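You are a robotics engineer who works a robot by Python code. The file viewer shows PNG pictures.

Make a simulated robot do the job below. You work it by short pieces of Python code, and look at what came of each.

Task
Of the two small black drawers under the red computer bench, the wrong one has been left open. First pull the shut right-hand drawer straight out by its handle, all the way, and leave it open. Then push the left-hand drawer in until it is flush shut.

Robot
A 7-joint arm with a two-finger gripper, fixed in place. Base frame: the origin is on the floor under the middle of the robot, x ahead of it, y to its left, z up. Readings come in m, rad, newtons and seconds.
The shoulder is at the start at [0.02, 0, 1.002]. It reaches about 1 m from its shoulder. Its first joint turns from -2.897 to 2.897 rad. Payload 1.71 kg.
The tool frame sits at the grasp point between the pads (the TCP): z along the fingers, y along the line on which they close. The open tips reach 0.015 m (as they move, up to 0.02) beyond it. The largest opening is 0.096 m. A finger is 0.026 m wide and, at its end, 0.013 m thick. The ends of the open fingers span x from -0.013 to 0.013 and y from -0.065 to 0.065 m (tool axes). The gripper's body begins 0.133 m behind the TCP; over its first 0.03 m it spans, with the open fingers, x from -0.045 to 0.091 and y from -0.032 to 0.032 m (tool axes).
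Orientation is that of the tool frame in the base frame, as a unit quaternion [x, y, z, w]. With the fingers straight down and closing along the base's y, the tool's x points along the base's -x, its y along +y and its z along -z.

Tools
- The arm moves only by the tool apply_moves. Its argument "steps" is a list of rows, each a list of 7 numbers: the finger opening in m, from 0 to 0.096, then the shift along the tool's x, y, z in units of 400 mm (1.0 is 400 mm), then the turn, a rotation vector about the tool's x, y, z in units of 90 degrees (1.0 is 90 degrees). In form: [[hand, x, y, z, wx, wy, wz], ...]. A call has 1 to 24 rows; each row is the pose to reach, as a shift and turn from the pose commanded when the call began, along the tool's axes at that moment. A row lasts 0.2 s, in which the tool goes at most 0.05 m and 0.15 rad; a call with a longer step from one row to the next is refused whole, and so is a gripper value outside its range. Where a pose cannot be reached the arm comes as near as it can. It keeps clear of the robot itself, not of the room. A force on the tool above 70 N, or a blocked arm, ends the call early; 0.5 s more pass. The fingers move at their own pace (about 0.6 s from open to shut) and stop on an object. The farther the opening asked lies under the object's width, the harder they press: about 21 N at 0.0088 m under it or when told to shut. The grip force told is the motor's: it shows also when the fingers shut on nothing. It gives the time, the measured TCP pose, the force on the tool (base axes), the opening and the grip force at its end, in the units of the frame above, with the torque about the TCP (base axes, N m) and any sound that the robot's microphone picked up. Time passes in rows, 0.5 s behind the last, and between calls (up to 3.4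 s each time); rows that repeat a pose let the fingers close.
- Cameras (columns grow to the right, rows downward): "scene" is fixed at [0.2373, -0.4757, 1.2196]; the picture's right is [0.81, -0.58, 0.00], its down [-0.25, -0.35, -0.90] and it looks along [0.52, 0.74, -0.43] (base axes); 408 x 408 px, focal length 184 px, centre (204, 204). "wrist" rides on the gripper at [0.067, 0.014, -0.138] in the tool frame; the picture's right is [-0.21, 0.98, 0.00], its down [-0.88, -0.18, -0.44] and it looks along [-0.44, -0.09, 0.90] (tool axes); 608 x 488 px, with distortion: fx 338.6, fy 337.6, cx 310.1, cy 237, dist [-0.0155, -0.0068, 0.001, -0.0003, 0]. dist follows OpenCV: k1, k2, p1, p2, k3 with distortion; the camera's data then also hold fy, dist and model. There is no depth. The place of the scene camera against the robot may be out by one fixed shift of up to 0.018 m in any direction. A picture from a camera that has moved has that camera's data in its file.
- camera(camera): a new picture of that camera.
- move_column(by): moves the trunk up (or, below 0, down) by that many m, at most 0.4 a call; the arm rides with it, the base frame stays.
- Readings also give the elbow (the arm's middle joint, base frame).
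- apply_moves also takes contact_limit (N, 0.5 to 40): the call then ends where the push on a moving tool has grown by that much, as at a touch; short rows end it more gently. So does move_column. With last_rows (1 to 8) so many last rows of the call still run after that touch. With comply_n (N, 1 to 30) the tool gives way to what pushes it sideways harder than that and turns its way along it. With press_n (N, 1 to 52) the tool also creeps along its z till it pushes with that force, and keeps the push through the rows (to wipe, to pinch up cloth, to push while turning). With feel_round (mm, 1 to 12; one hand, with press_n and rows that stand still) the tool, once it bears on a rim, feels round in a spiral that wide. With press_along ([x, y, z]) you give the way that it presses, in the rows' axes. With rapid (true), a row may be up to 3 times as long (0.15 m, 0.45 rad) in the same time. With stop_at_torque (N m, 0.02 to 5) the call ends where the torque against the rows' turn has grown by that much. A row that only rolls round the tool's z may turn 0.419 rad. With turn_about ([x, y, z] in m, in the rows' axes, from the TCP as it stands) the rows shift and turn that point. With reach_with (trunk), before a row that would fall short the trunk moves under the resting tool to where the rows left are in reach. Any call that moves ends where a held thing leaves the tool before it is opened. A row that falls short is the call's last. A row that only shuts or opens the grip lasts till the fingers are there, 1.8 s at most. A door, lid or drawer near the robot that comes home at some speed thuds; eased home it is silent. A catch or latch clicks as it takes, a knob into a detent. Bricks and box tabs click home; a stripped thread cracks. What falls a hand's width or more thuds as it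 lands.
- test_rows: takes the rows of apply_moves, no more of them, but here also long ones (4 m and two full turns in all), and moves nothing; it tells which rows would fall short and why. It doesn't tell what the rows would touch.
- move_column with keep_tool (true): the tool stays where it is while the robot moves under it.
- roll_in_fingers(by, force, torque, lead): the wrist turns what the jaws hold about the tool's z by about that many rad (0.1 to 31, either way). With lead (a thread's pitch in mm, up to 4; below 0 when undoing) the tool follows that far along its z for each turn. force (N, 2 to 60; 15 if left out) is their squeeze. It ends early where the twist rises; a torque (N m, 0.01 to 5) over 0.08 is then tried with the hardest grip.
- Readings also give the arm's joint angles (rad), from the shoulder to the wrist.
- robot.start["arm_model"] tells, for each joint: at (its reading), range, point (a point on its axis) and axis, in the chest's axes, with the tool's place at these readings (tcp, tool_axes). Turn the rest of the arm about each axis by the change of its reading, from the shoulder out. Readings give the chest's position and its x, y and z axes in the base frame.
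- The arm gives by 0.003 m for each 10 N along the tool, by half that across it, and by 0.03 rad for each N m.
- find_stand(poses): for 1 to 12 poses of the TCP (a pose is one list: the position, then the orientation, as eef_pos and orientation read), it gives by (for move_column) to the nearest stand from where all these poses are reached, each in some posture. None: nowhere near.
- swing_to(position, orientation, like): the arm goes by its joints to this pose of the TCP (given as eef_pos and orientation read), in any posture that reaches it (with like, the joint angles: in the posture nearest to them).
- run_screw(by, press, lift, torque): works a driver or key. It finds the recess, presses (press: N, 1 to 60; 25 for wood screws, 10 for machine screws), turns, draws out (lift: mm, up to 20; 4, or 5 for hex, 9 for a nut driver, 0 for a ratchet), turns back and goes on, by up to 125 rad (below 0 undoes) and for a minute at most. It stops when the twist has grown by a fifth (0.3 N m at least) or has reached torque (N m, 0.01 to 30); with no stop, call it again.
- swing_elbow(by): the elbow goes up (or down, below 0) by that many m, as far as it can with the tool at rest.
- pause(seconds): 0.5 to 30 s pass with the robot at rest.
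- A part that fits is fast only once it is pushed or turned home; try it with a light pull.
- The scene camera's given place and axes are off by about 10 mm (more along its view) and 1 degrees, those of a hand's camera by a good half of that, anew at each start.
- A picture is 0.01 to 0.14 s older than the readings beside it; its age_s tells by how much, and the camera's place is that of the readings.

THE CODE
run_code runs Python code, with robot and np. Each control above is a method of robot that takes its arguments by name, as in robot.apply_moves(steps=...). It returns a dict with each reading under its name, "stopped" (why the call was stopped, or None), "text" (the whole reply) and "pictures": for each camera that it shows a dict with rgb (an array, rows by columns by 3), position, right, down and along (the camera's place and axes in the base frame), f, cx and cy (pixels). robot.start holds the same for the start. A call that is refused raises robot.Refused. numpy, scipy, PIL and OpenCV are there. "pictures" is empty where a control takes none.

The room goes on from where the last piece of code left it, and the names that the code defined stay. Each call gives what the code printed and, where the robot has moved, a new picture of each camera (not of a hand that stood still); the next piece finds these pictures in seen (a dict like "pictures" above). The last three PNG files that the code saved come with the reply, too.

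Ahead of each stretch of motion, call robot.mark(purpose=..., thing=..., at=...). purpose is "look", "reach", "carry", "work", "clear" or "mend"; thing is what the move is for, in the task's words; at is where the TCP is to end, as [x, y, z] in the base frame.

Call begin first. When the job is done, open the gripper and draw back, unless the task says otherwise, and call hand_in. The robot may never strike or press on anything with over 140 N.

Request:
begin()

```text
The code runs in /workdir/runs/start0.
t: 0.0
eef_pos: [0.41, 0.1839, 0.8091]
orientation: [0.0, 1.0, 0.001, -0.001]
wrist_force: [-1.4, -0.1, -0.1]
moment: [-0.01, -0.01, 0.0]
finger_gap: 0.0957
grasp_force: 0.0
joint angles: [-0.379, 0.461, 0.099, 2.157, -0.101, 0.513, 0.555]
elbow: [0.2177, 0.0838, 1.3483]
trunk travel left (down, up): [-0.081, 0.304]
chest position: [0.0169, 0.0002, 1.0011]
chest axes: [[0.9999, -0.0002, -0.0166], [0.0002, 1.0, 0.0], [0.0166, 0.0, 0.9999]]
at 0 s; pictures: scene, wrist
```

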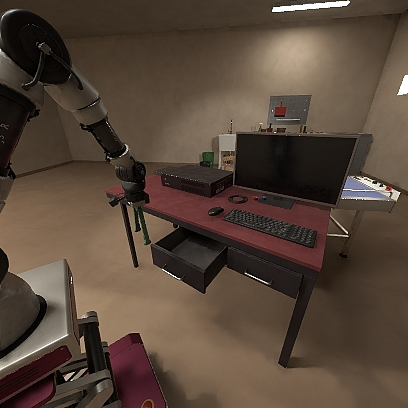

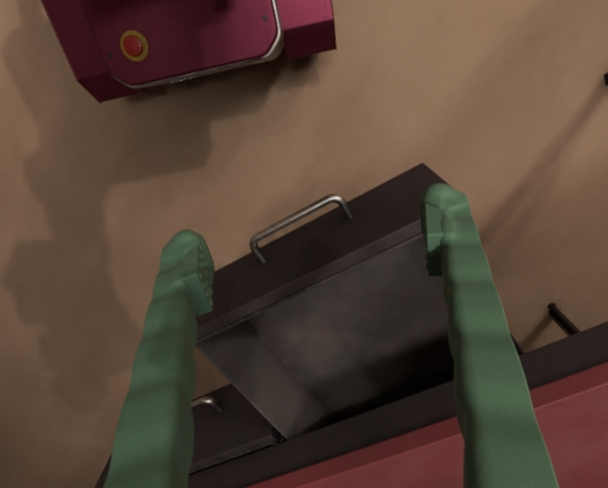

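```python
from PIL import Image
import cv2, json
s=robot.start
print({k:(v if k not in('pictures',) else None) for k,v in s.items()})
for n,p in s['pictures'].items():
    print(n,{k:v for k,v in p.items() if k!='rgb'})
sc=s['pictures']['scene']; wr=s['pictures']['wrist']
Image.fromarray(sc['rgb']).crop((130,190,330,330)).resize((1400,980),Image.LANCZOS).save('a.png')
Image.fromarray(wr['rgb']).resize((1216,976),Image.LANCZOS).save('b.png')
```

```text
{'stopped': None, 'text': 't: 0.0\neef_pos: [0.41, 0.1839, 0.8091]\norientation: [0.0, 1.0, 0.001, -0.001]\nwrist_force: [-1.4, -0.1, -0.1]\nmoment: [-0.01, -0.01, 0.0]\nfinger_gap: 0.0957\ngrasp_force: 0.0\njoint angles: [-0.379, 0.461, 0.099, 2.157, -0.101, 0.513, 0.555]\nelbow: [0.2177, 0.0838, 1.3483]\ntrunk travel left (down, up): [-0.081, 0.304]\nchest position: [0.0169, 0.0002, 1.0011]\nchest axes: [[0.9999, -0.0002, -0.0166], [0.0002, 1.0, 0.0], [0.0166, 0.0, 0.9999]]', 't': 0.0, 'eef_pos': [0.41, 0.1839, 0.8091], 'orientation': [0.0, 1.0, 0.001, -0.001], 'wrist_force': [-1.4, -0.1, -0.1], 'moment': [-0.01, -0.01, 0.0], 'finger_gap': 0.0957, 'grasp_force': 0.0, 'joint angles': [-0.379, 0.461, 0.099, 2.157, -0.101, 0.513, 0.555], 'elbow': [0.2177, 0.0838, 1.3483], 'trunk travel left (down, up)': [-0.081, 0.304], 'chest position': [0.0169, 0.0002, 1.0011], 'chest axes': [[0.9999, -0.0002, -0.0166], [0.0002, 1.0, 0.0], [0.0166, 0.0, 0.9999]], 'pictures': None, 'arm_model': {'at': [-0.37961, 0.46129, 0.09861, 2.1574, -0.10071, 0.51295, 0.55554], 'range': [[-2.86234, 2.86234], [-1.46608, 2.05949], [-2.56563, 2.56563], [0.03491, 2.56563], [-2.86234, 2.86234], [-2.00713, 2.00713], [-3.00197, 3.00197]], 'point': [[0.0062, 0.0, -0.1689], [0.0034, 0.0, 0.0005], [0.0515, 0.0199, 0.1094], [0.1946, 0.0826, 0.3471], [0.2723, 0.1249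, 0.2743], [0.3743, 0.1846, 0.0776], [0.3765, 0.1847, 0.0076]], 'axis': [[0.0166, 0.0, -0.9999], [-0.3705, 0.9288, -0.0061], [0.3985, 0.1649, 0.9022], [-0.4513, 0.8916, 0.0364], [0.4443, 0.2599, -0.8573], [-0.5269, 0.8498, -0.0155], [0.0316, 0.0014, -0.9995]], 'slides': [False, False, False, False, False, False, False], 'tcp': [0.3824, 0.185, -0.1793], 'tool_axes': [[-0.9995, 0.0004, -0.0316], [0.0003, 1.0, 0.0014], [0.0316, 0.0014, -0.9995]]}}
scene {'position': array([ 0.2373, -0.4757,  1.2196]), 'right': array([ 0.8148, -0.5798,  0.    ]), 'down': array([-0.2499, -0.3512, -0.9023]), 'along': array([ 0.5232,  0.7352, -0.431 ]), 'f': 183.7, 'cx': 204.0, 'cy': 204.0, 'age_s': 0.019}
wrist {'position': array([0.342 , 0.1975, 0.9465]), 'right': array([0.2056, 0.9786, 0.0017]), 'down': array([ 0.877 , -0.185 ,  0.4434]), 'along': array([ 0.4343, -0.0897, -0.8963]), 'f': 338.6, 'cx': 310.1, 'cy': 237.0, 'fy': 337.6, 'dist': array([-0.0155, -0.0068,  0.001 , -0.0003,  0.    ]), 'model': 'radial', 'age_s': 0.031}
at 0 s; pictures: a.png, b.png
```

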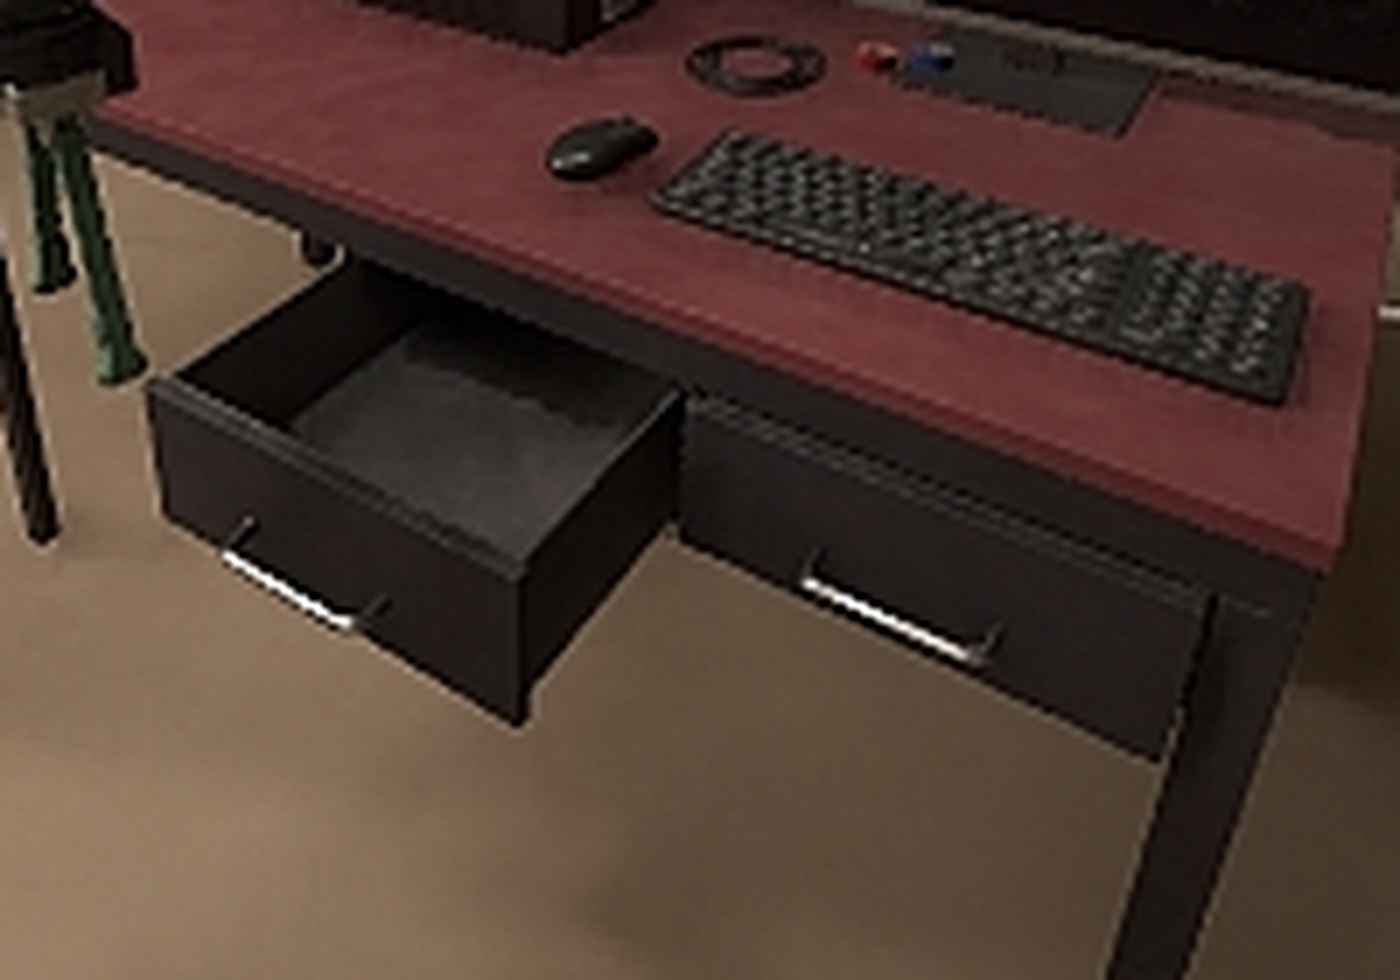

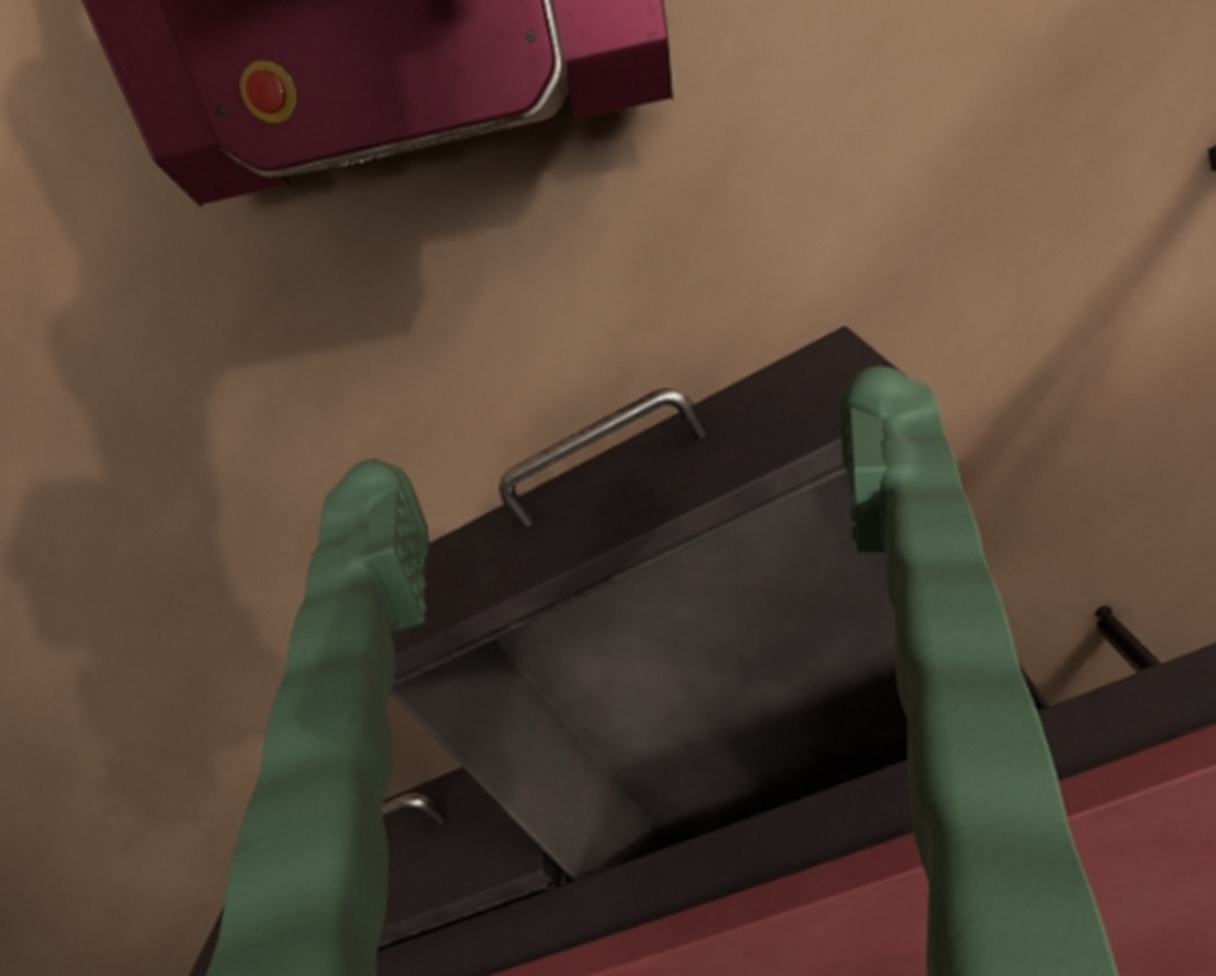

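```python
from scipy.spatial.transform import Rotation as Rot
def ray(p,u,v):
    if 'dist' in p:
        K=np.array([[p['f'],0,p['cx']],[0,p['fy'],p['cy']],[0,0,1]])
        x,y=cv2.undistortPoints(np.array([[[u,v]]],float),K,np.array(p['dist'])).ravel()
    else:
        x=(u-p['cx'])/p['f']; y=(v-p['cy'])/p['f']
    d=x*p['right']+y*p['down']+p['along']
    return np.array(p['position']),d/np.linalg.norm(d)
def tri(*rays):
    A=np.zeros((3,3));b=np.zeros(3)
    for o,d in rays:
        M=np.eye(3)-np.outer(d,d);A+=M;b+=M@o
    X=np.linalg.solve(A,b)
    return X,[np.linalg.norm(np.cross(X-o,d)) for o,d in rays]
def proj(p,X):
    X=np.array(X)-p['position']
    x=X@p['right']/(X@p['along']);y=X@p['down']/(X@p['along'])
    if 'dist' in p:
        k1,k2,p1,p2,k3=p['dist'];r2=x*x+y*y;c=1+k1*r2+k2*r2*r2
        x,y=x*c+2*p1*x*y+p2*(r2+2*x*x),y*c+p1*(r2+2*y*y)+2*p2*x*y
        return np.array([p['cx']+p['f']*x,p['cy']+p['fy']*y])
    return np.array([p['cx']+p['f']*x,p['cy']+p['f']*y])
S=lambda u,v:ray(sc,130+u/7-.5,190+v/7-.5)
W=lambda u,v:ray(wr,u/2-.5,v/2-.5)
pts={'Lpost+':((250,522),(702,436)),'Lpost-':((383,600),(528,525)),'Lc+':((226,553),(677,394)),'Lc-':((352,627),(503,484)),
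'Rpost+':((820,553),(442,821)),'Rc+':((804,581),(420,798)),'Lbot+':((165,515),(846,326)),'Ltop- inner':((528,562),(392,686)),'Lside back':((680,392),(574,876))}
P={}
for k,(a,b) in pts.items():
    X,e=tri(S(*a),W(*b));P[k]=X;print(k,X.round(4),np.round(e,4))
g=lambda im:Image.fromarray((255*(im/255.)**0.55).astype('uint8'))
g(sc['rgb']).crop((130,190,330,330)).resize((1400,980),Image.BICUBIC).save('a.png')
g(sc['rgb']).resize((1224,1224),Image.BICUBIC).save('c.png')
g(wr['rgb']).resize((1216,976),Image.BICUBIC).save('b.png')
```

```text
Lpost+ [0.4999 0.2124 0.5539] [0.0146 0.0146]
Lpost- [0.5385 0.091  0.5582] [0.0134 0.0134]
Lc+ [0.4752 0.2026 0.5436] [0.0128 0.0128]
Lc- [0.5095 0.0829 0.5561] [0.0111 0.0111]
Rpost+ [ 0.7961 -0.0521  0.5673] [0.0111 0.0111]
Rc+ [ 0.7699 -0.0624  0.5647] [0.0103 0.0103]
Lbot+ [0.4713 0.3246 0.4865] [0.0129 0.0129]
Ltop- inner [0.5905 0.0024 0.6341] [0.0116 0.0116]
Lside back [0.771  0.0692 0.6426] [0.0143 0.0143]
at 0 s; pictures: a.png, c.png, b.png
```

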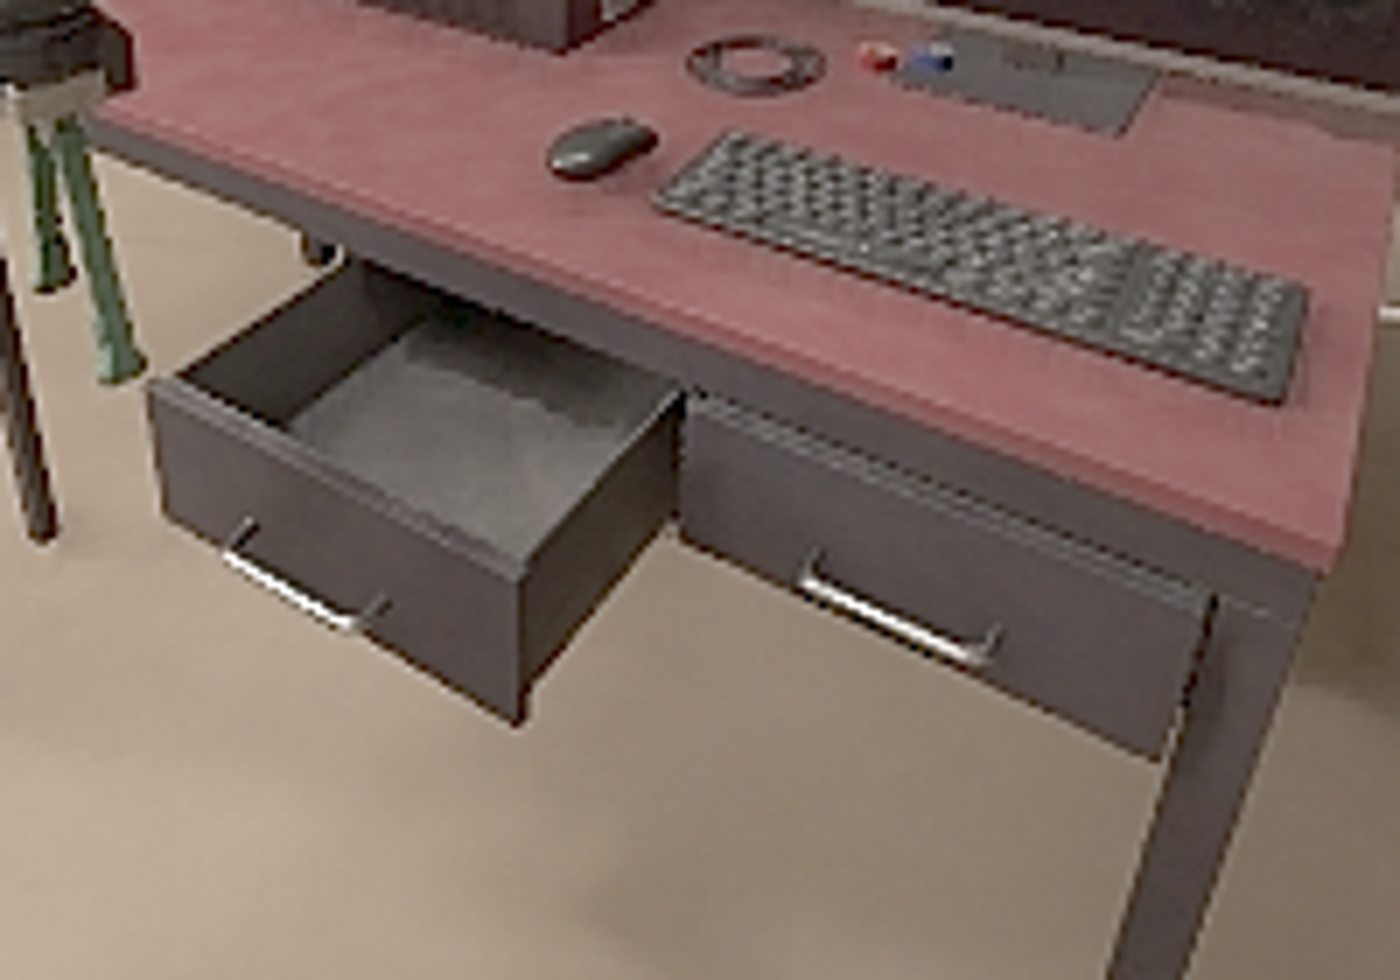

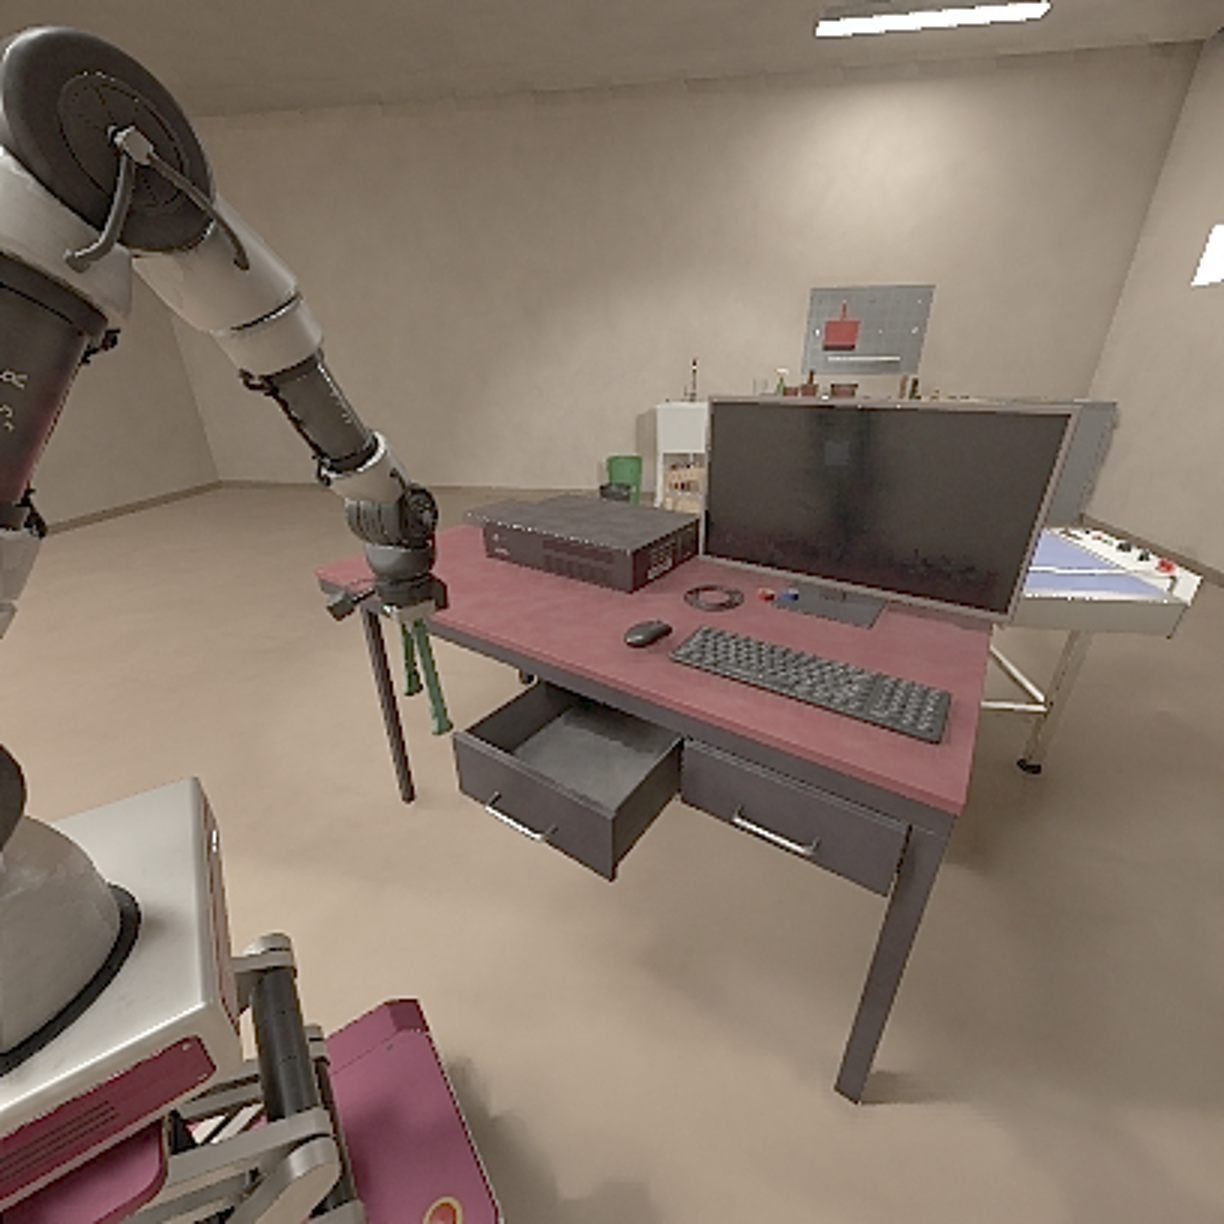

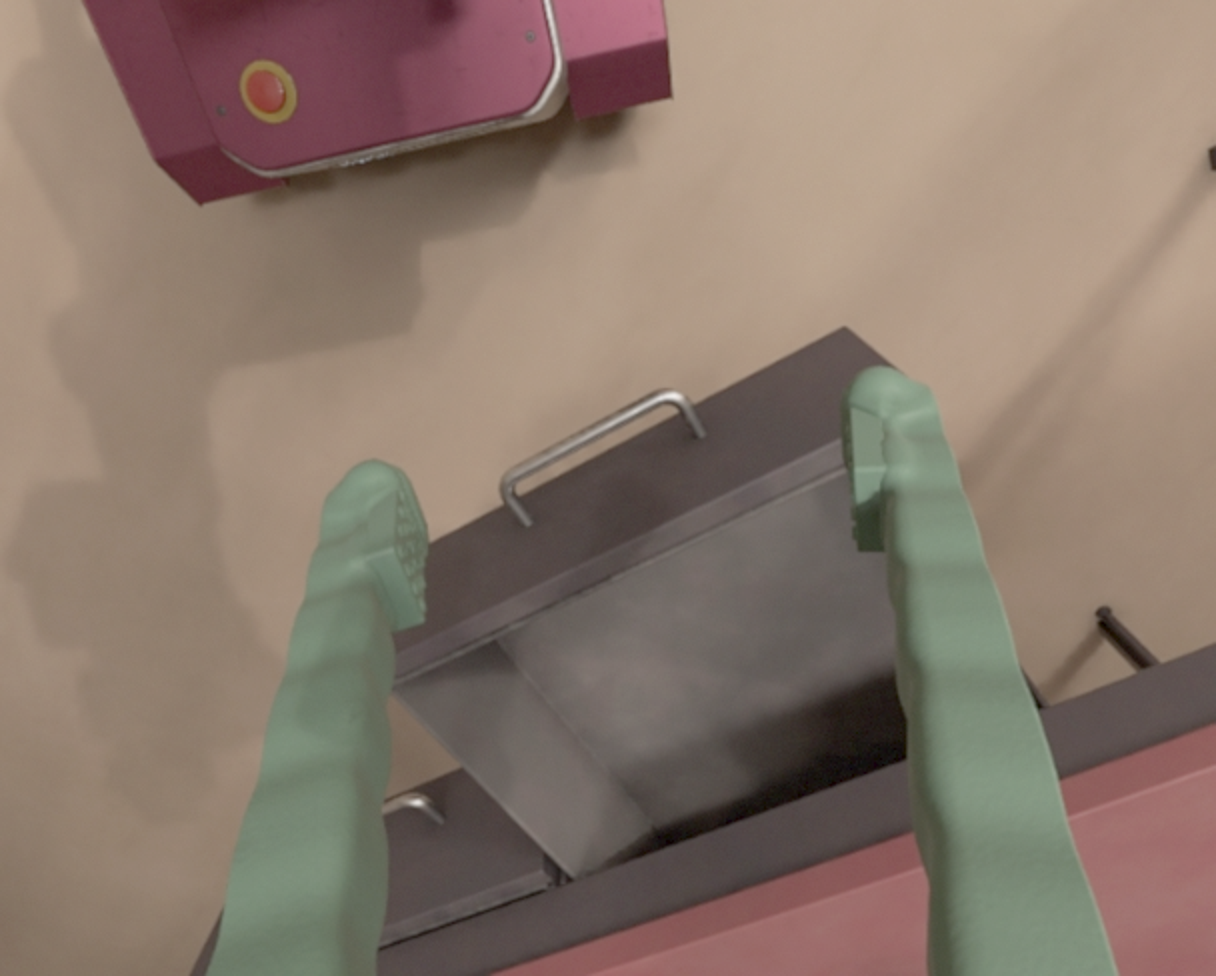

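```python
def onz(r,z):
    o,d=r;return o+d*(z-o[2])/d[2]
def ang(a,b):
    d=b-a;return np.degrees(np.arctan2(d[1],d[0])).round(2),np.linalg.norm(d).round(4)
for n,F,a,b,z in [('W bottom',W,(430,543),(846,326),.49),('W top inner',W,(394,683),(845,466),.63),('W desk edge',W,(620,975),(1215,767),.75),('W apron',W,(380,948),(1215,644),.64),('W side',W,(392,686),(574,876),.63),('W posts',W,(528,525),(702,436),.555),
 ('S desk',S,(1338,548),(90,107),.75),('S L top',S,(520,580),(150,385),.63),('S L bottom',S,(518,726),(165,515),.49),('S side',S,(528,562),(680,392),.63),('S side2',S,(168,378),(350,258),.63),('S R top',S,(1205,612),(685,410),.63),('S R bot',S,(1158,762),(682,540),.49),('S R bar',S,(982,660),(804,581),.56),('S L bar',S,(352,627),(226,553),.56),('S desk side',S,(1338,548),(1395,150),.75)]:
    A,B=onz(F(*a),z),onz(F(*b),z);print(n,A.round(3),B.round(3),ang(A,B))
# fingertips in scene
T=np.array(s['eef_pos'])
for sy in(-1,1): print(proj(sc,T+[0,sy*.056,-.015]), (proj(sc,T+[0,sy*.056,-.015])+.5-[130,190])*7, (proj(wr,T+[0,sy*.056,-.015])+.5)*2)
print(onz(ray(sc,858/3,1103/3),0),onz(ray(sc,408/3,802/3),0),onz(W(1212,160),0))
```

```text
W bottom [ 0.591 -0.009  0.49 ] [0.484 0.325 0.49 ] (np.float64(107.82), np.float64(0.3503))
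W top inner [ 0.607 -0.001  0.63 ] [0.514 0.281 0.63 ] (np.float64(108.22), np.float64(0.2962))
W desk edge [0.721 0.118 0.75 ] [0.625 0.396 0.75 ] (np.float64(109.04), np.float64(0.2944))
W apron [ 0.858 -0.104  0.64 ] [0.672 0.487 0.64 ] (np.float64(107.49), np.float64(0.6188))
W side [ 0.609 -0.003  0.63 ] [0.814 0.063 0.63 ] (np.float64(17.74), np.float64(0.2158))
W posts [0.555 0.09  0.555] [0.515 0.214 0.555] (np.float64(107.92), np.float64(0.1303))
S desk [ 0.839 -0.321  0.75 ] [0.506 0.527 0.75 ] (np.float64(111.46), np.float64(0.9109))
S L top [ 0.567 -0.01   0.63 ] [0.455 0.297 0.63 ] (np.float64(110.08), np.float64(0.327))
S L bottom [ 0.573 -0.     0.49 ] [0.457 0.316 0.49 ] (np.float64(110.1), np.float64(0.3375))
S side [ 0.58  -0.002  0.63 ] [0.764 0.067 0.63 ] (np.float64(20.39), np.float64(0.1968))
S side2 [0.469 0.297 0.63 ] [0.656 0.364 0.63 ] (np.float64(19.57), np.float64(0.1987))
S R top [ 0.878 -0.261  0.63 ] [0.753 0.05  0.63 ] (np.float64(111.77), np.float64(0.3346))
S R bot [ 0.888 -0.257  0.49 ] [0.77  0.061 0.49 ] (np.float64(110.36), np.float64(0.3391))
S R bar [ 0.804 -0.175  0.56 ] [ 0.761 -0.066  0.56 ] (np.float64(111.41), np.float64(0.1173))
S L bar [0.496 0.075 0.56 ] [0.456 0.182 0.56 ] (np.float64(110.53), np.float64(0.1134))
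S desk side [ 0.839 -0.321  0.75 ] [ 1.315 -0.144  0.75 ] (np.float64(20.37), np.float64(0.5077))
[150.42686417 236.97232254] [146.48804917 332.30625779] [407.79546459 494.38322799]
[141.02805476 224.5441527 ] [ 80.69638333 245.30906887] [850.95859603 409.59831495]
[ 0.89333314 -0.3142367   0.        ] [0.45987676 0.88632591 0.        ] [0.51110777 0.94511229 0.        ]
at 0 s; pictures: none, as the robot has not moved
```

```python
from scipy.optimize import least_squares
def adj(p,x):
    q=dict(p);R=Rot.from_rotvec(x[3:6]).as_matrix()
    q['position']=p['position']+x[:3]
    for k in('right','down','along'):q[k]=R@p[k]
    return q
sp=lambda u,v:np.array([130+u/7-.5,190+v/7-.5]); wp=lambda u,v:np.array([u/2-.5,v/2-.5])
# model: O = middle of left handle's posts on face; yaw; half-span h; standoff so; opening op; pitch between drawers pw; half width hw; half height hh
def model(m):
    O=m[:3];a,h,so,op,pw,hw,hb,ht=m[3:]
    n=np.array([np.cos(a),np.sin(a),0]);t=np.array([-n[1],n[0],0]);Z=np.array([0,0,1.])
    OR=O+op*n-pw*t
    return {'Lpost+':O+h*t,'Lpost-':O-h*t,'Lc+':O+(h-.003)*t-(so-.003)*n,'Lc-':O-(h-.003)*t-(so-.003)*n,'Rpost+':OR+h*t,'Rpost-':OR-h*t,'Rc+':OR+(h-.003)*t-(so-.003)*n,'Rc-':OR-(h-.003)*t-(so-.003)*n,
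     'Lbot+':O+hw*t-hb*Z,'Lbot-':O-hw*t-hb*Z,'Ltop+':O+hw*t+ht*Z,'Ltop-':O-hw*t+ht*Z,'Rbot+':OR+hw*t-hb*Z,'Rbot-':OR-hw*t-hb*Z,'Rtop+':OR+hw*t+ht*Z,'Rtop-':OR-hw*t+ht*Z,'RH':OR-so*n,'LH':O-so*n}
so_={'Lpost+':(250,522),'Lpost-':(383,600),'Lc+':(224,553),'Lc-':(354,627),'Rpost+':(820,553),'Rc+':(803,581),'Rpost-':(997,630),'Rc-':(984,660),'Lbot+':(165,515),'Lbot-':(518,726),'Ltop+':(148,386),'Ltop-':(518,580),'Rbot+':(682,540),'Rbot-':(1158,762),'Rtop+':(685,412),'Rtop-':(1205,612)}
wo_={'Lpost+':(702,436),'Lpost-':(528,525),'Lc+':(677,396),'Lc-':(506,484),'Rpost+':(442,821),'Rc+':(420,800),'Lbot+':(846,326),'Rtop+':(545,873)}
def res(x):
    c1=adj(sc,x[:6]);c2=adj(wr,x[6:12]);M=model(x[12:]);r=[]
    for k,v in so_.items():r+=list((proj(c1,M[k])-sp(*v))/.5)
    for k,v in wo_.items():r+=list((proj(c2,M[k])-wp(*v))/1.)
    r+=list((proj(c1,T+[0,-.056,-.013])-sp(122,378))/1.);r+=list((proj(c1,T+[0,.056,-.013])-sp(52,288))/1.)
    r+=list(x[:3]/.012)+list(x[3:6]/.015)+list(x[6:9]/.004)+list(x[9:12]/.008)
    return np.array(r)
x0=np.r_[np.zeros(12),.53,.15,.555,.32,.065,.03,.2,.35,.17,.07,.07]
f=least_squares(res,x0);print(f.cost,f.x.round(4));M=model(f.x[12:]);print(M['RH'],M['LH'],np.degrees(f.x[15]))
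sc2=adj(sc,f.x[:6])
yaw=f.x[15]
def ori(yaw,pitch):
    n=np.array([np.cos(yaw),np.sin(yaw),0]);t=np.array([-n[1],n[0],0])
    z=n*np.cos(pitch)-np.array([0,0,1])*np.sin(pitch);x=t;y=np.cross(z,x)
    return Rot.from_matrix(np.c_[x,y,z])
n=np.array([np.cos(yaw),np.sin(yaw),0]);t=np.array([-n[1],n[0],0])
for pd in(10,20,30,40):
    q=list(ori(yaw,np.radians(pd)).as_quat())
    print(pd,[robot.find_stand(poses=[list(p)+q])['text'] for p in (M['RH'],M['RH']-.25*n,M['RH']-.35*n,M['RH']-.42*n,M['LH']-.06*n,M['LH']+.22*n)])
```

```text
14.552000200022645 [ 2.100e-03 -1.200e-03  9.500e-03  2.010e-02 -6.700e-03 -2.120e-02
  2.100e-03 -1.200e-03 -2.300e-03  1.000e-04 -3.900e-03  4.900e-03
  5.287e-01  1.544e-01  5.735e-01  3.209e-01  6.200e-02  3.330e-02
  2.041e-01  3.423e-01  1.677e-01  4.650e-02  7.720e-02]
[ 0.79864656 -0.11655054  0.57350149] [0.49704206 0.14393945 0.57350149] 18.385116455710165
10 ['by: 0.0', 'by: 0.0', 'by: 0.0', 'by: 0.0', 'by: 0.1', 'by: 0.0']
20 ['by: 0.0', 'by: 0.0', 'by: 0.0', 'by: 0.0', 'by: 0.0', 'by: 0.0']
30 ['by: 0.0', 'by: 0.0', 'by: 0.0', 'by: 0.0', 'by: 0.0', 'by: 0.0']
40 ['by: 0.0', 'by: 0.0', 'by: 0.0', 'by: 0.0', 'by: 0.0', 'by: 0.0']
at 0 s; pictures: scene, wrist
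```

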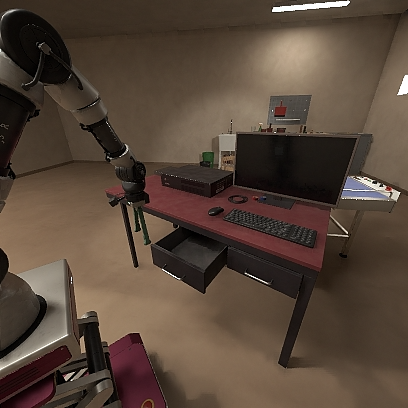

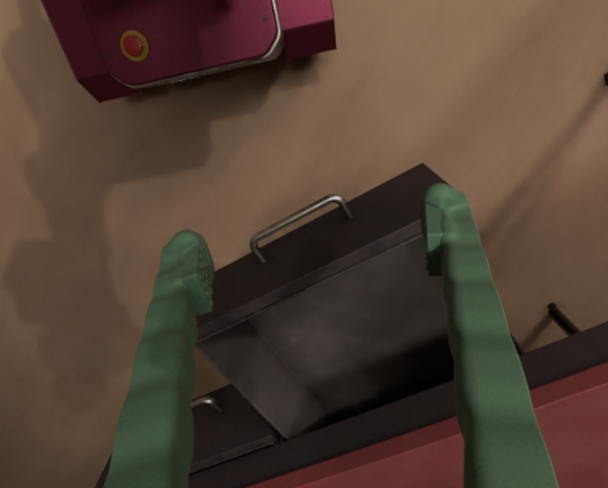

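```python
from scipy.spatial.transform import Slerp
cur={'p':np.array(s['eef_pos']),'R':Rot.from_quat(s['orientation'])}
def rows_for(poses,p0=None,R0=None):
    p0=cur['p'] if p0 is None else p0;R0=cur['R'] if R0 is None else R0
    return [[float(g)]+list(map(float,R0.inv().apply(p-p0)/.4))+list(map(float,(R0.inv()*R).as_rotvec()/(np.pi/2))) for g,p,R in poses]
def steps(poses):
    ps=[cur['p']]+[p for g,p,R in poses];Rs=[cur['R']]+[R for g,p,R in poses]
    return max(np.linalg.norm(b-a) for a,b in zip(ps,ps[1:])),max((a.inv()*b).magnitude() for a,b in zip(Rs,Rs[1:]))
def bez(C,u):
    C=[np.array(c,float) for c in C]
    while len(C)>1:C=[a*(1-u)+b*u for a,b in zip(C,C[1:])]
    return C[0]
def ease(N,a=.2):
    u=(np.arange(N)+.5)/N;v=np.minimum(1,np.minimum(u,1-u)/a);return np.cumsum(v)/v.sum()
am=s['arm_model']
def fk(q):
    R=np.eye(3);tt=np.zeros(3);pts=[];ax=[]
    for i in range(7):
        p=R@am['point'][i]+tt;a=R@am['axis'][i];pts.append(p);ax.append(a)
        Ri=Rot.from_rotvec(a/np.linalg.norm(a)*(q[i]-am['at'][i])).as_matrix()
        R=Ri@R;tt=Ri@(tt-p)+p
    C=np.array(s['chest axes']).T;c=np.array(s['chest position'])
    return C@(R@am['tcp']+tt)+c,C@R@np.array(am['tool_axes']).T,[C@p+c for p in pts],[C@a for a in ax]
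def ik(q,p,R):
    q=np.array(q,float)
    for _ in range(60):
        P_,R_,pts,ax=fk(q)
        e=np.r_[p-P_,.3*Rot.from_matrix(R.as_matrix()@R_.T).as_rotvec()]
        J=np.array([np.r_[np.cross(a,P_-o),.3*a] for o,a in zip(pts,ax)]).T
        q+=.5*J.T@np.linalg.solve(J@J.T+1e-4*np.eye(6),e)
        q=np.clip(q,*np.array(am['range']).T)
    return q,np.linalg.norm(e)
print(fk(s['joint angles'])[:2])
pit=np.radians(25);Rg=ori(yaw,pit);zg=Rg.apply([0,0,1])
RH=M['RH'];LH=M['LH']
pre=RH-.10*zg
sl=Slerp([0,1],Rot.concatenate([cur['R'],Rg]))
C=[cur['p'],cur['p']+[.06,-.15,0],pre-.12*zg+[0,0,.04],pre]
path=[(.096-(.096-.05)*u,bez(C,u),sl(min(1,u))) for u in ease(18)]
print(steps(path),pre)
full=path+[(.04,RH-d*zg,Rg) for d in(.05,0)]+[(.04,RH-d*n,Rg) for d in(.1,.2,.3,.38)]
print(robot.test_rows(steps=rows_for(full))['text'])
q=s['joint angles']
for g_,p,R in full:
    q,e=ik(q,p,R);F=fk(q);print(p.round(3),q.round(2),round(e,4),F[2][3].round(2),F[2][5].round(2))
```

```text
(array([0.39660771, 0.18512973, 0.81567939]), array([[-9.99915592e-01,  1.03333779e-05,  1.56002124e-02],
       [ 9.24445565e-05,  9.99999632e-01,  1.69075795e-03],
       [-1.56006236e-02,  1.68432795e-03, -9.99915048e-01]]))
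(np.float64(0.040428691976131505), 0.11318206266446335) [ 0.71264176 -0.14513572  0.61576331]
every row is in reach
[0.412 0.18  0.809] [-0.34  0.5   0.11  2.12 -0.09  0.52  0.52] 0.0 [0.23 0.08 1.34] [0.41 0.18 1.07]
[0.417 0.166 0.809] [-0.28  0.49  0.12  2.14 -0.06  0.48  0.49] 0.0 [0.23 0.07 1.34] [0.41 0.16 1.07]
[0.427 0.144 0.807] [-0.18  0.48  0.15  2.18 -0.02  0.4   0.42] 0.0 [0.23 0.05 1.34] [0.41 0.12 1.06]
[0.443 0.111 0.802] [-0.01  0.48  0.22  2.22  0.05  0.31  0.32] 0.0 [0.24 0.01 1.34] [0.41 0.07 1.05]
[0.461 0.078 0.795] [0.2  0.52 0.33 2.24 0.11 0.22 0.22] 0.0 [ 0.25 -0.03  1.33] [0.41 0.03 1.04]
[0.48  0.044 0.786] [0.42 0.58 0.45 2.23 0.14 0.14 0.13] 0.0 [ 0.26 -0.09  1.32] [ 0.42 -0.02  1.03]
[0.501 0.011 0.774] [0.6  0.67 0.56 2.21 0.14 0.08 0.08] 0.0 [ 0.26 -0.14  1.3 ] [ 0.42 -0.06  1.01]
[ 0.523 -0.02   0.761] [0.75 0.78 0.64 2.17 0.12 0.03 0.04] 0.0 [ 0.26 -0.19  1.27] [ 0.43 -0.1   0.98]
[ 0.545 -0.05   0.746] [ 0.87  0.89  0.71  2.11  0.1  -0.01  0.01] 0.0 [ 0.25 -0.24  1.23] [ 0.43 -0.14  0.96]
[ 0.568 -0.076  0.73 ] [ 0.96  1.02  0.76  2.04  0.07 -0.04 -0.01] 0.0 [ 0.25 -0.28  1.19] [ 0.44 -0.17  0.93]
[ 0.592 -0.1    0.713] [ 1.03  1.14  0.81  1.96  0.05 -0.06 -0.02] 0.0 [ 0.24 -0.31  1.14] [ 0.44 -0.2   0.9 ]
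[ 0.616 -0.12   0.696] [ 1.09  1.27  0.86  1.88  0.02 -0.08 -0.04] 0.0 [ 0.23 -0.33  1.1 ] [ 0.45 -0.22  0.87]
[ 0.639 -0.135  0.677] [ 1.12  1.4   0.91  1.8  -0.   -0.1  -0.05] 0.0 [ 0.22 -0.35  1.05] [ 0.46 -0.23  0.84]
[ 0.663 -0.145  0.658] [ 1.15  1.54  0.97  1.71 -0.04 -0.12 -0.06] 0.0 [ 0.22 -0.35  0.99] [ 0.47 -0.23  0.8 ]
[ 0.685 -0.149  0.64 ] [ 1.16  1.68  1.04  1.63 -0.07 -0.14 -0.07] 0.0 [ 0.21 -0.35  0.94] [ 0.48 -0.23  0.77]
[ 0.701 -0.148  0.626] [ 1.16  1.78  1.1   1.58 -0.1  -0.16 -0.08] 0.0 [ 0.21 -0.34  0.9 ] [ 0.49 -0.23  0.74]
[ 0.71  -0.146  0.618] [ 1.15  1.84  1.14  1.54 -0.13 -0.17 -0.09] 0.0 [ 0.21 -0.34  0.88] [ 0.49 -0.22  0.73]
[ 0.713 -0.145  0.616] [ 1.15  1.86  1.15  1.53 -0.14 -0.17 -0.09] 0.0 [ 0.21 -0.33  0.87] [ 0.49 -0.22  0.72]
[ 0.756 -0.131  0.595] [ 1.03  1.92  1.2   1.34 -0.14 -0.11 -0.09] 0.0 [ 0.24 -0.3   0.85] [ 0.53 -0.2   0.7 ]
[ 0.799 -0.117  0.574] [ 0.88  1.97  1.27  1.11 -0.15 -0.03 -0.09] 0.0 [ 0.28 -0.26  0.83] [ 0.58 -0.19  0.68]
[ 0.704 -0.148  0.574] [ 1.17  1.97  1.16  1.46 -0.2  -0.12 -0.13] 0.0 [ 0.2  -0.32  0.83] [ 0.48 -0.22  0.68]
[ 0.609 -0.18   0.574] [ 1.44  1.96  1.06  1.7  -0.25 -0.13 -0.18] 0.0 [ 0.1  -0.36  0.83] [ 0.39 -0.25  0.68]
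[ 0.514 -0.211  0.574] [ 1.7   1.93  0.97  1.86 -0.31 -0.07 -0.23] 0.0 [ 0.   -0.37  0.84] [ 0.29 -0.28  0.68]
[ 0.438 -0.236  0.574] [ 1.91  1.9   0.9   1.93 -0.36  0.04 -0.27] 0.0 [-0.08 -0.36  0.85] [ 0.22 -0.31  0.68]
at 0 s; pictures: scene, wrist
```

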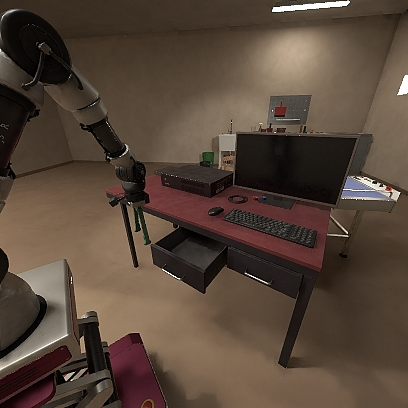

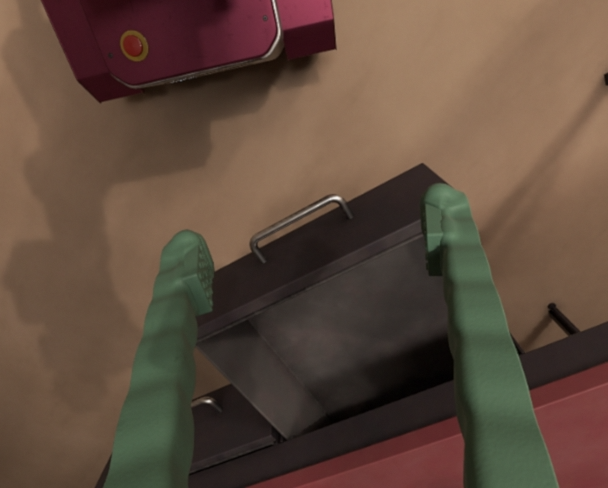

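```python
def go(poses,**k):
    r=robot.apply_moves(steps=rows_for(poses),**k)
    if r['stopped'] or 'comply_n' in k or 'press_n' in k:
        cur['p']=np.array(r['eef_pos']);cur['R']=Rot.from_quat(r['orientation'])
    else:
        cur['p']=poses[-1][1];cur['R']=poses[-1][2]
    print(r['text']);return r
robot.mark(purpose='reach',thing='handle of the right-hand drawer',at=list(map(float,pre)))
r1=go(path)
```

```text
t: 4.7
eef_pos: [0.7118, -0.1456, 0.6157]
orientation: [0.493, 0.686, 0.435, 0.312]
wrist_force: [-0.1, 0.3, 0.2]
moment: [0.01, -0.02, 0.01]
finger_gap: 0.0505
grasp_force: 0.0
joint angles: [1.189, 1.85, 1.148, 1.593, -0.15, -0.19, -0.086]
elbow: [0.1933, -0.3431, 0.8767]
joints allow a turn about the tool's z of: [4.189, -5.934]
trunk travel left (down, up): [-0.081, 0.304]
chest position: [0.0169, 0.0001, 1.0011]
chest axes: [[0.9999, -0.0001, -0.0166], [0.0001, 1.0, 0.0], [0.0166, 0.0, 0.9999]]
at 5 s; pictures: scene, wrist
```

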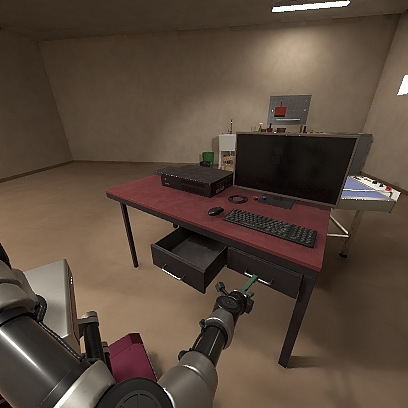

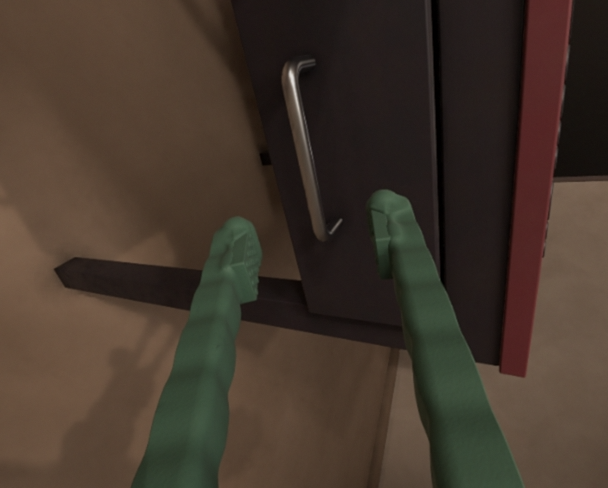

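```python
w1=seen['wrist'];s1=seen['scene']
print({k:v for k,v in w1.items() if k!='rgb'})
for k in M:
    if k[0]=='R':print(k,proj(w1,M[k]).round(1))
g(w1['rgb']).crop((220,30,470,350)).resize((1000,1280),Image.BICUBIC).save('a.png')
g(s1['rgb']).crop((130,190,330,330)).resize((1400,980),Image.BICUBIC).save('b.png')
for sy in(-1,0,1): print(proj(w1,np.array(r1['eef_pos'])+Rg.apply([0,sy*.025,0])))
```

```text
{'position': array([ 0.5759, -0.1183,  0.6884]), 'right': array([ 0.4595, -0.0635,  0.8859]), 'down': array([-0.1752, -0.9843,  0.0203]), 'along': array([ 0.8707, -0.1646, -0.4634]), 'f': 338.6, 'cx': 310.1, 'cy': 237.0, 'fy': 337.6, 'dist': array([-0.0155, -0.0068,  0.001 , -0.0003,  0.    ]), 'model': 'radial', 'age_s': 0.043}
Rpost+ [312.3  82.1]
Rpost- [340.7 231.9]
Rc+ [294.4  92.3]
Rc- [327.1 246. ]
Rbot+ [218.6 -70.8]
Rbot- [317.  317.6]
Rtop+ [ 404.6 -162.9]
Rtop- [437.9 335. ]
RH [310.7 178.2]
[257.46737721 250.10454836]
[309.61249468 240.42094929]
[363.30496215 230.46367936]
at 5 s; pictures: a.png, b.png
```

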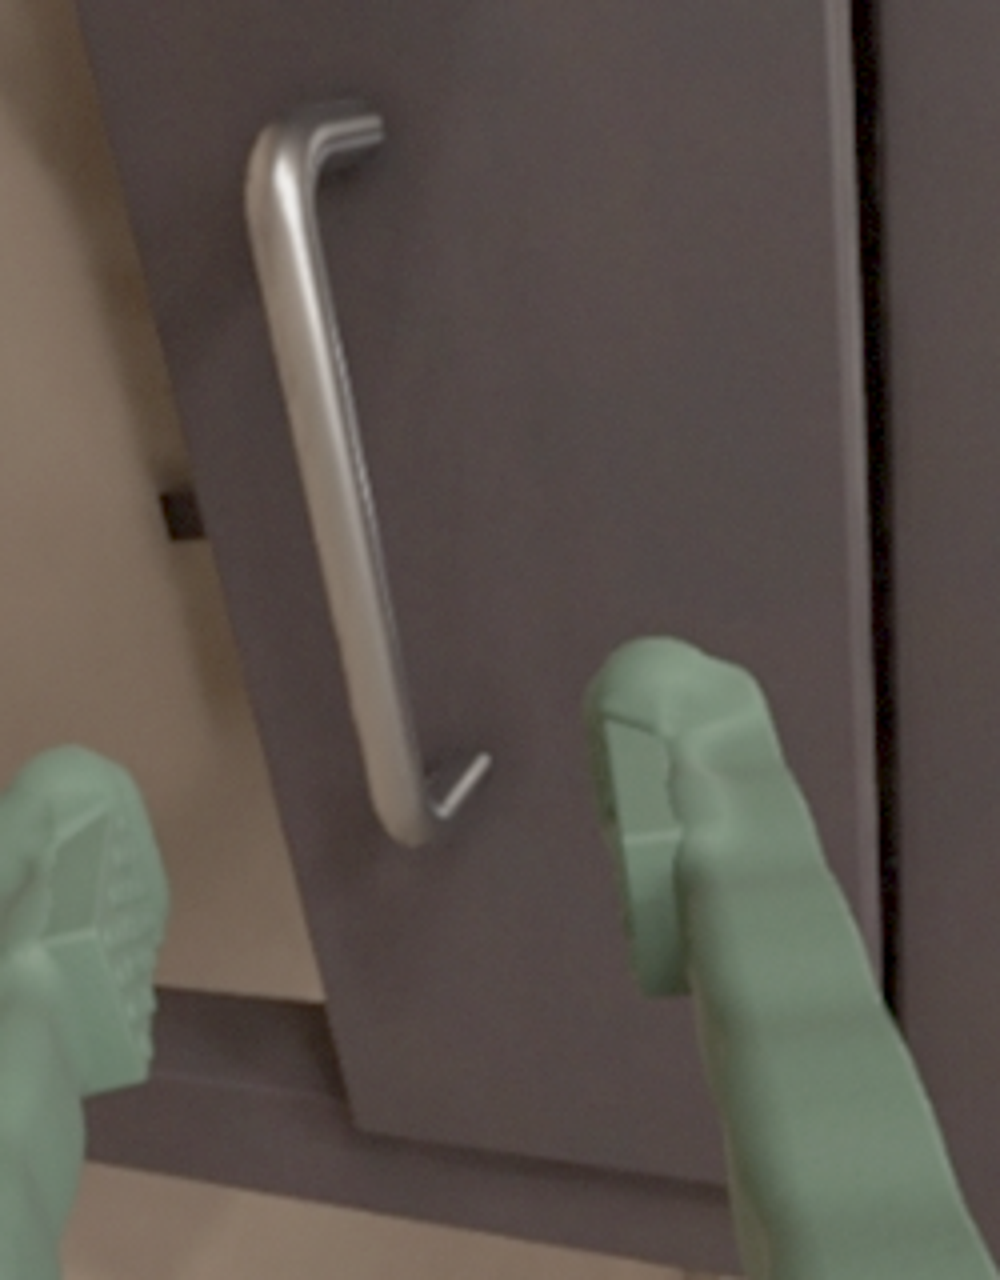

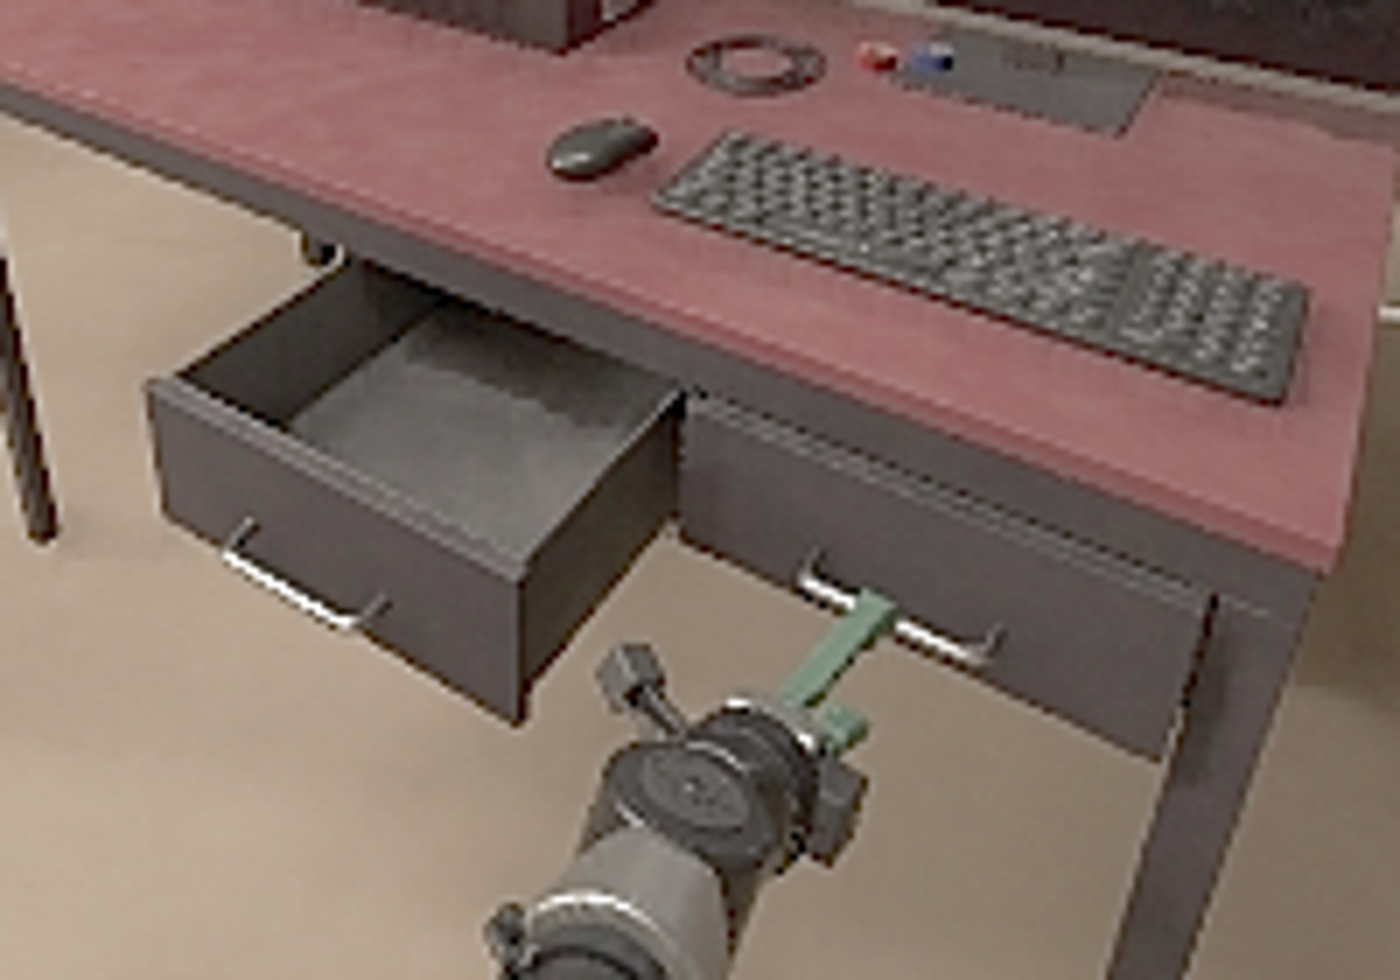

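```python
def adjw(p,x):
    B=np.c_[p['right'],p['down'],p['along']];return adj(p,np.r_[B@x[:3],B@x[3:6]])
c1p=lambda u,v:np.array([220+u/4-.5,30+v/4-.5])
w1o={'Rpost+':(365,132),'Rpost-':(468,775),'Rc+':(283,150),'Rc-':(408,820),'Rbot-':(357,1128)}
def lined(c,A,B,uv):
    o,d=ray(c,*uv);N=np.cross(A-o,B-o);N/=np.linalg.norm(N);return (d@N)*c['f']
T1=np.array(r1['eef_pos'])
def res2(x):
    r=list(res(np.r_[x[:6],np.c_[wr['right'],wr['down'],wr['along']]@x[6:9],np.c_[wr['right'],wr['down'],wr['along']]@x[9:12],x[12:]]))
    c=adjw(w1,x[6:12]);M=model(x[12:]);a=x[15];t=np.array([-np.sin(a),np.cos(a),0])
    for k,v in w1o.items():r+=list((proj(c,M[k])-c1p(*v))/1.5)
    for v in((283,230),(397,780)):r.append(lined(c,M['RH'],M['RH']+.1*t,c1p(*v)))
    r.append(lined(c,M['Rbot+'],M['Rbot-'],c1p(78,0)))
    for v in((826,0),(868,980)):r.append(lined(c,M['Rtop+'],M['Rtop-'],c1p(*v)))
    c0=adjw(wr,x[6:12])
    r.append(lined(c0,M['Lbot+'],M['Lbot-'],wp(430,543)))
    for v in((398,655),(840,440)):r.append(lined(c0,M['Ltop+'],M['Ltop-'],wp(*v)))
    r+=list((proj(adj(sc,x[:6]),T1+Rg.apply([0,.035,.012]))-sp(882,598))/1.)
    return np.array(r)
f2=least_squares(res2,f.x,diff_step=None);print(f2.cost,f2.x.round(4));M=model(f2.x[12:]);print(M['RH'],M['LH'],np.degrees(f2.x[15]))
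print(f2.fun.round(1))
cov=np.linalg.inv(f2.jac.T@f2.jac);print(np.sqrt(np.diag(cov)).round(4))
c=adjw(w1,f2.x[6:12])
for cc in(w1,c):
  print([proj(cc,T1+Rg.apply([0,sy*.025,0])).round(1) for sy in(-1,0,1)])
g(w1['rgb']).crop((180,160,460,340)).resize((1400,900),Image.BICUBIC).save('a.png')
```

```text
26.51480847233449 [ 7.700e-03  1.370e-02 -8.000e-04  2.070e-02 -3.500e-03 -1.960e-02
 -6.000e-04 -2.000e-04  7.200e-03 -2.100e-03  7.400e-03 -7.100e-03
  5.257e-01  1.574e-01  5.760e-01  3.190e-01  6.090e-02  3.280e-02
  2.005e-01  3.342e-01  1.646e-01  4.840e-02  7.640e-02]
[ 0.78973125 -0.10739964  0.57597937] [0.49456921 0.14710629 0.57597937] 18.276489481810092
[ 1.5  0.6  1.2 -0.1  0.7 -0.5 -0.2 -0.  -0.8 -0.9  0.1 -0.6  0.4 -0.
 -1.5 -0.3 -0.1  0.9 -0.1  1.1 -1.3 -0.6 -0.7 -0.3 -0.6  0.5  0.7  1.2
  0.7 -2.1 -0.3  0.1  1.1 -0.6  0.4 -0.5 -0.5 -0.3  0.   0.6  1.1  0.1
 -0.7  0.4 -0.2  0.9 -1.  -0.4  0.4 -0.   0.7  0.   0.6  1.1 -0.1  1.4
 -0.2 -1.3  0.7 -0.3 -1.6  0.4 -0.4  1.2 -1.5 -1.1  0.6 -1.  -0.7  1.5
  1.   0.6  0.8  0.3 -0.2 -0.1  0.4 -0.3 -0.   0.4 -0.7 -0.1 -0.3  1.9]
[0.0058 0.0054 0.0047 0.006  0.006  0.0061 0.0019 0.002  0.0024 0.0043
 0.0049 0.0045 0.0019 0.0012 0.0018 0.0056 0.0005 0.0008 0.0015 0.0014
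 0.0009 0.001  0.0009]
[array([257.5, 250.1]), array([309.6, 240.4]), array([363.3, 230.5])]
[array([253.7, 250.1]), array([308.5, 240.4]), array([364.8, 230.3])]
at 5 s; pictures: a.png
```

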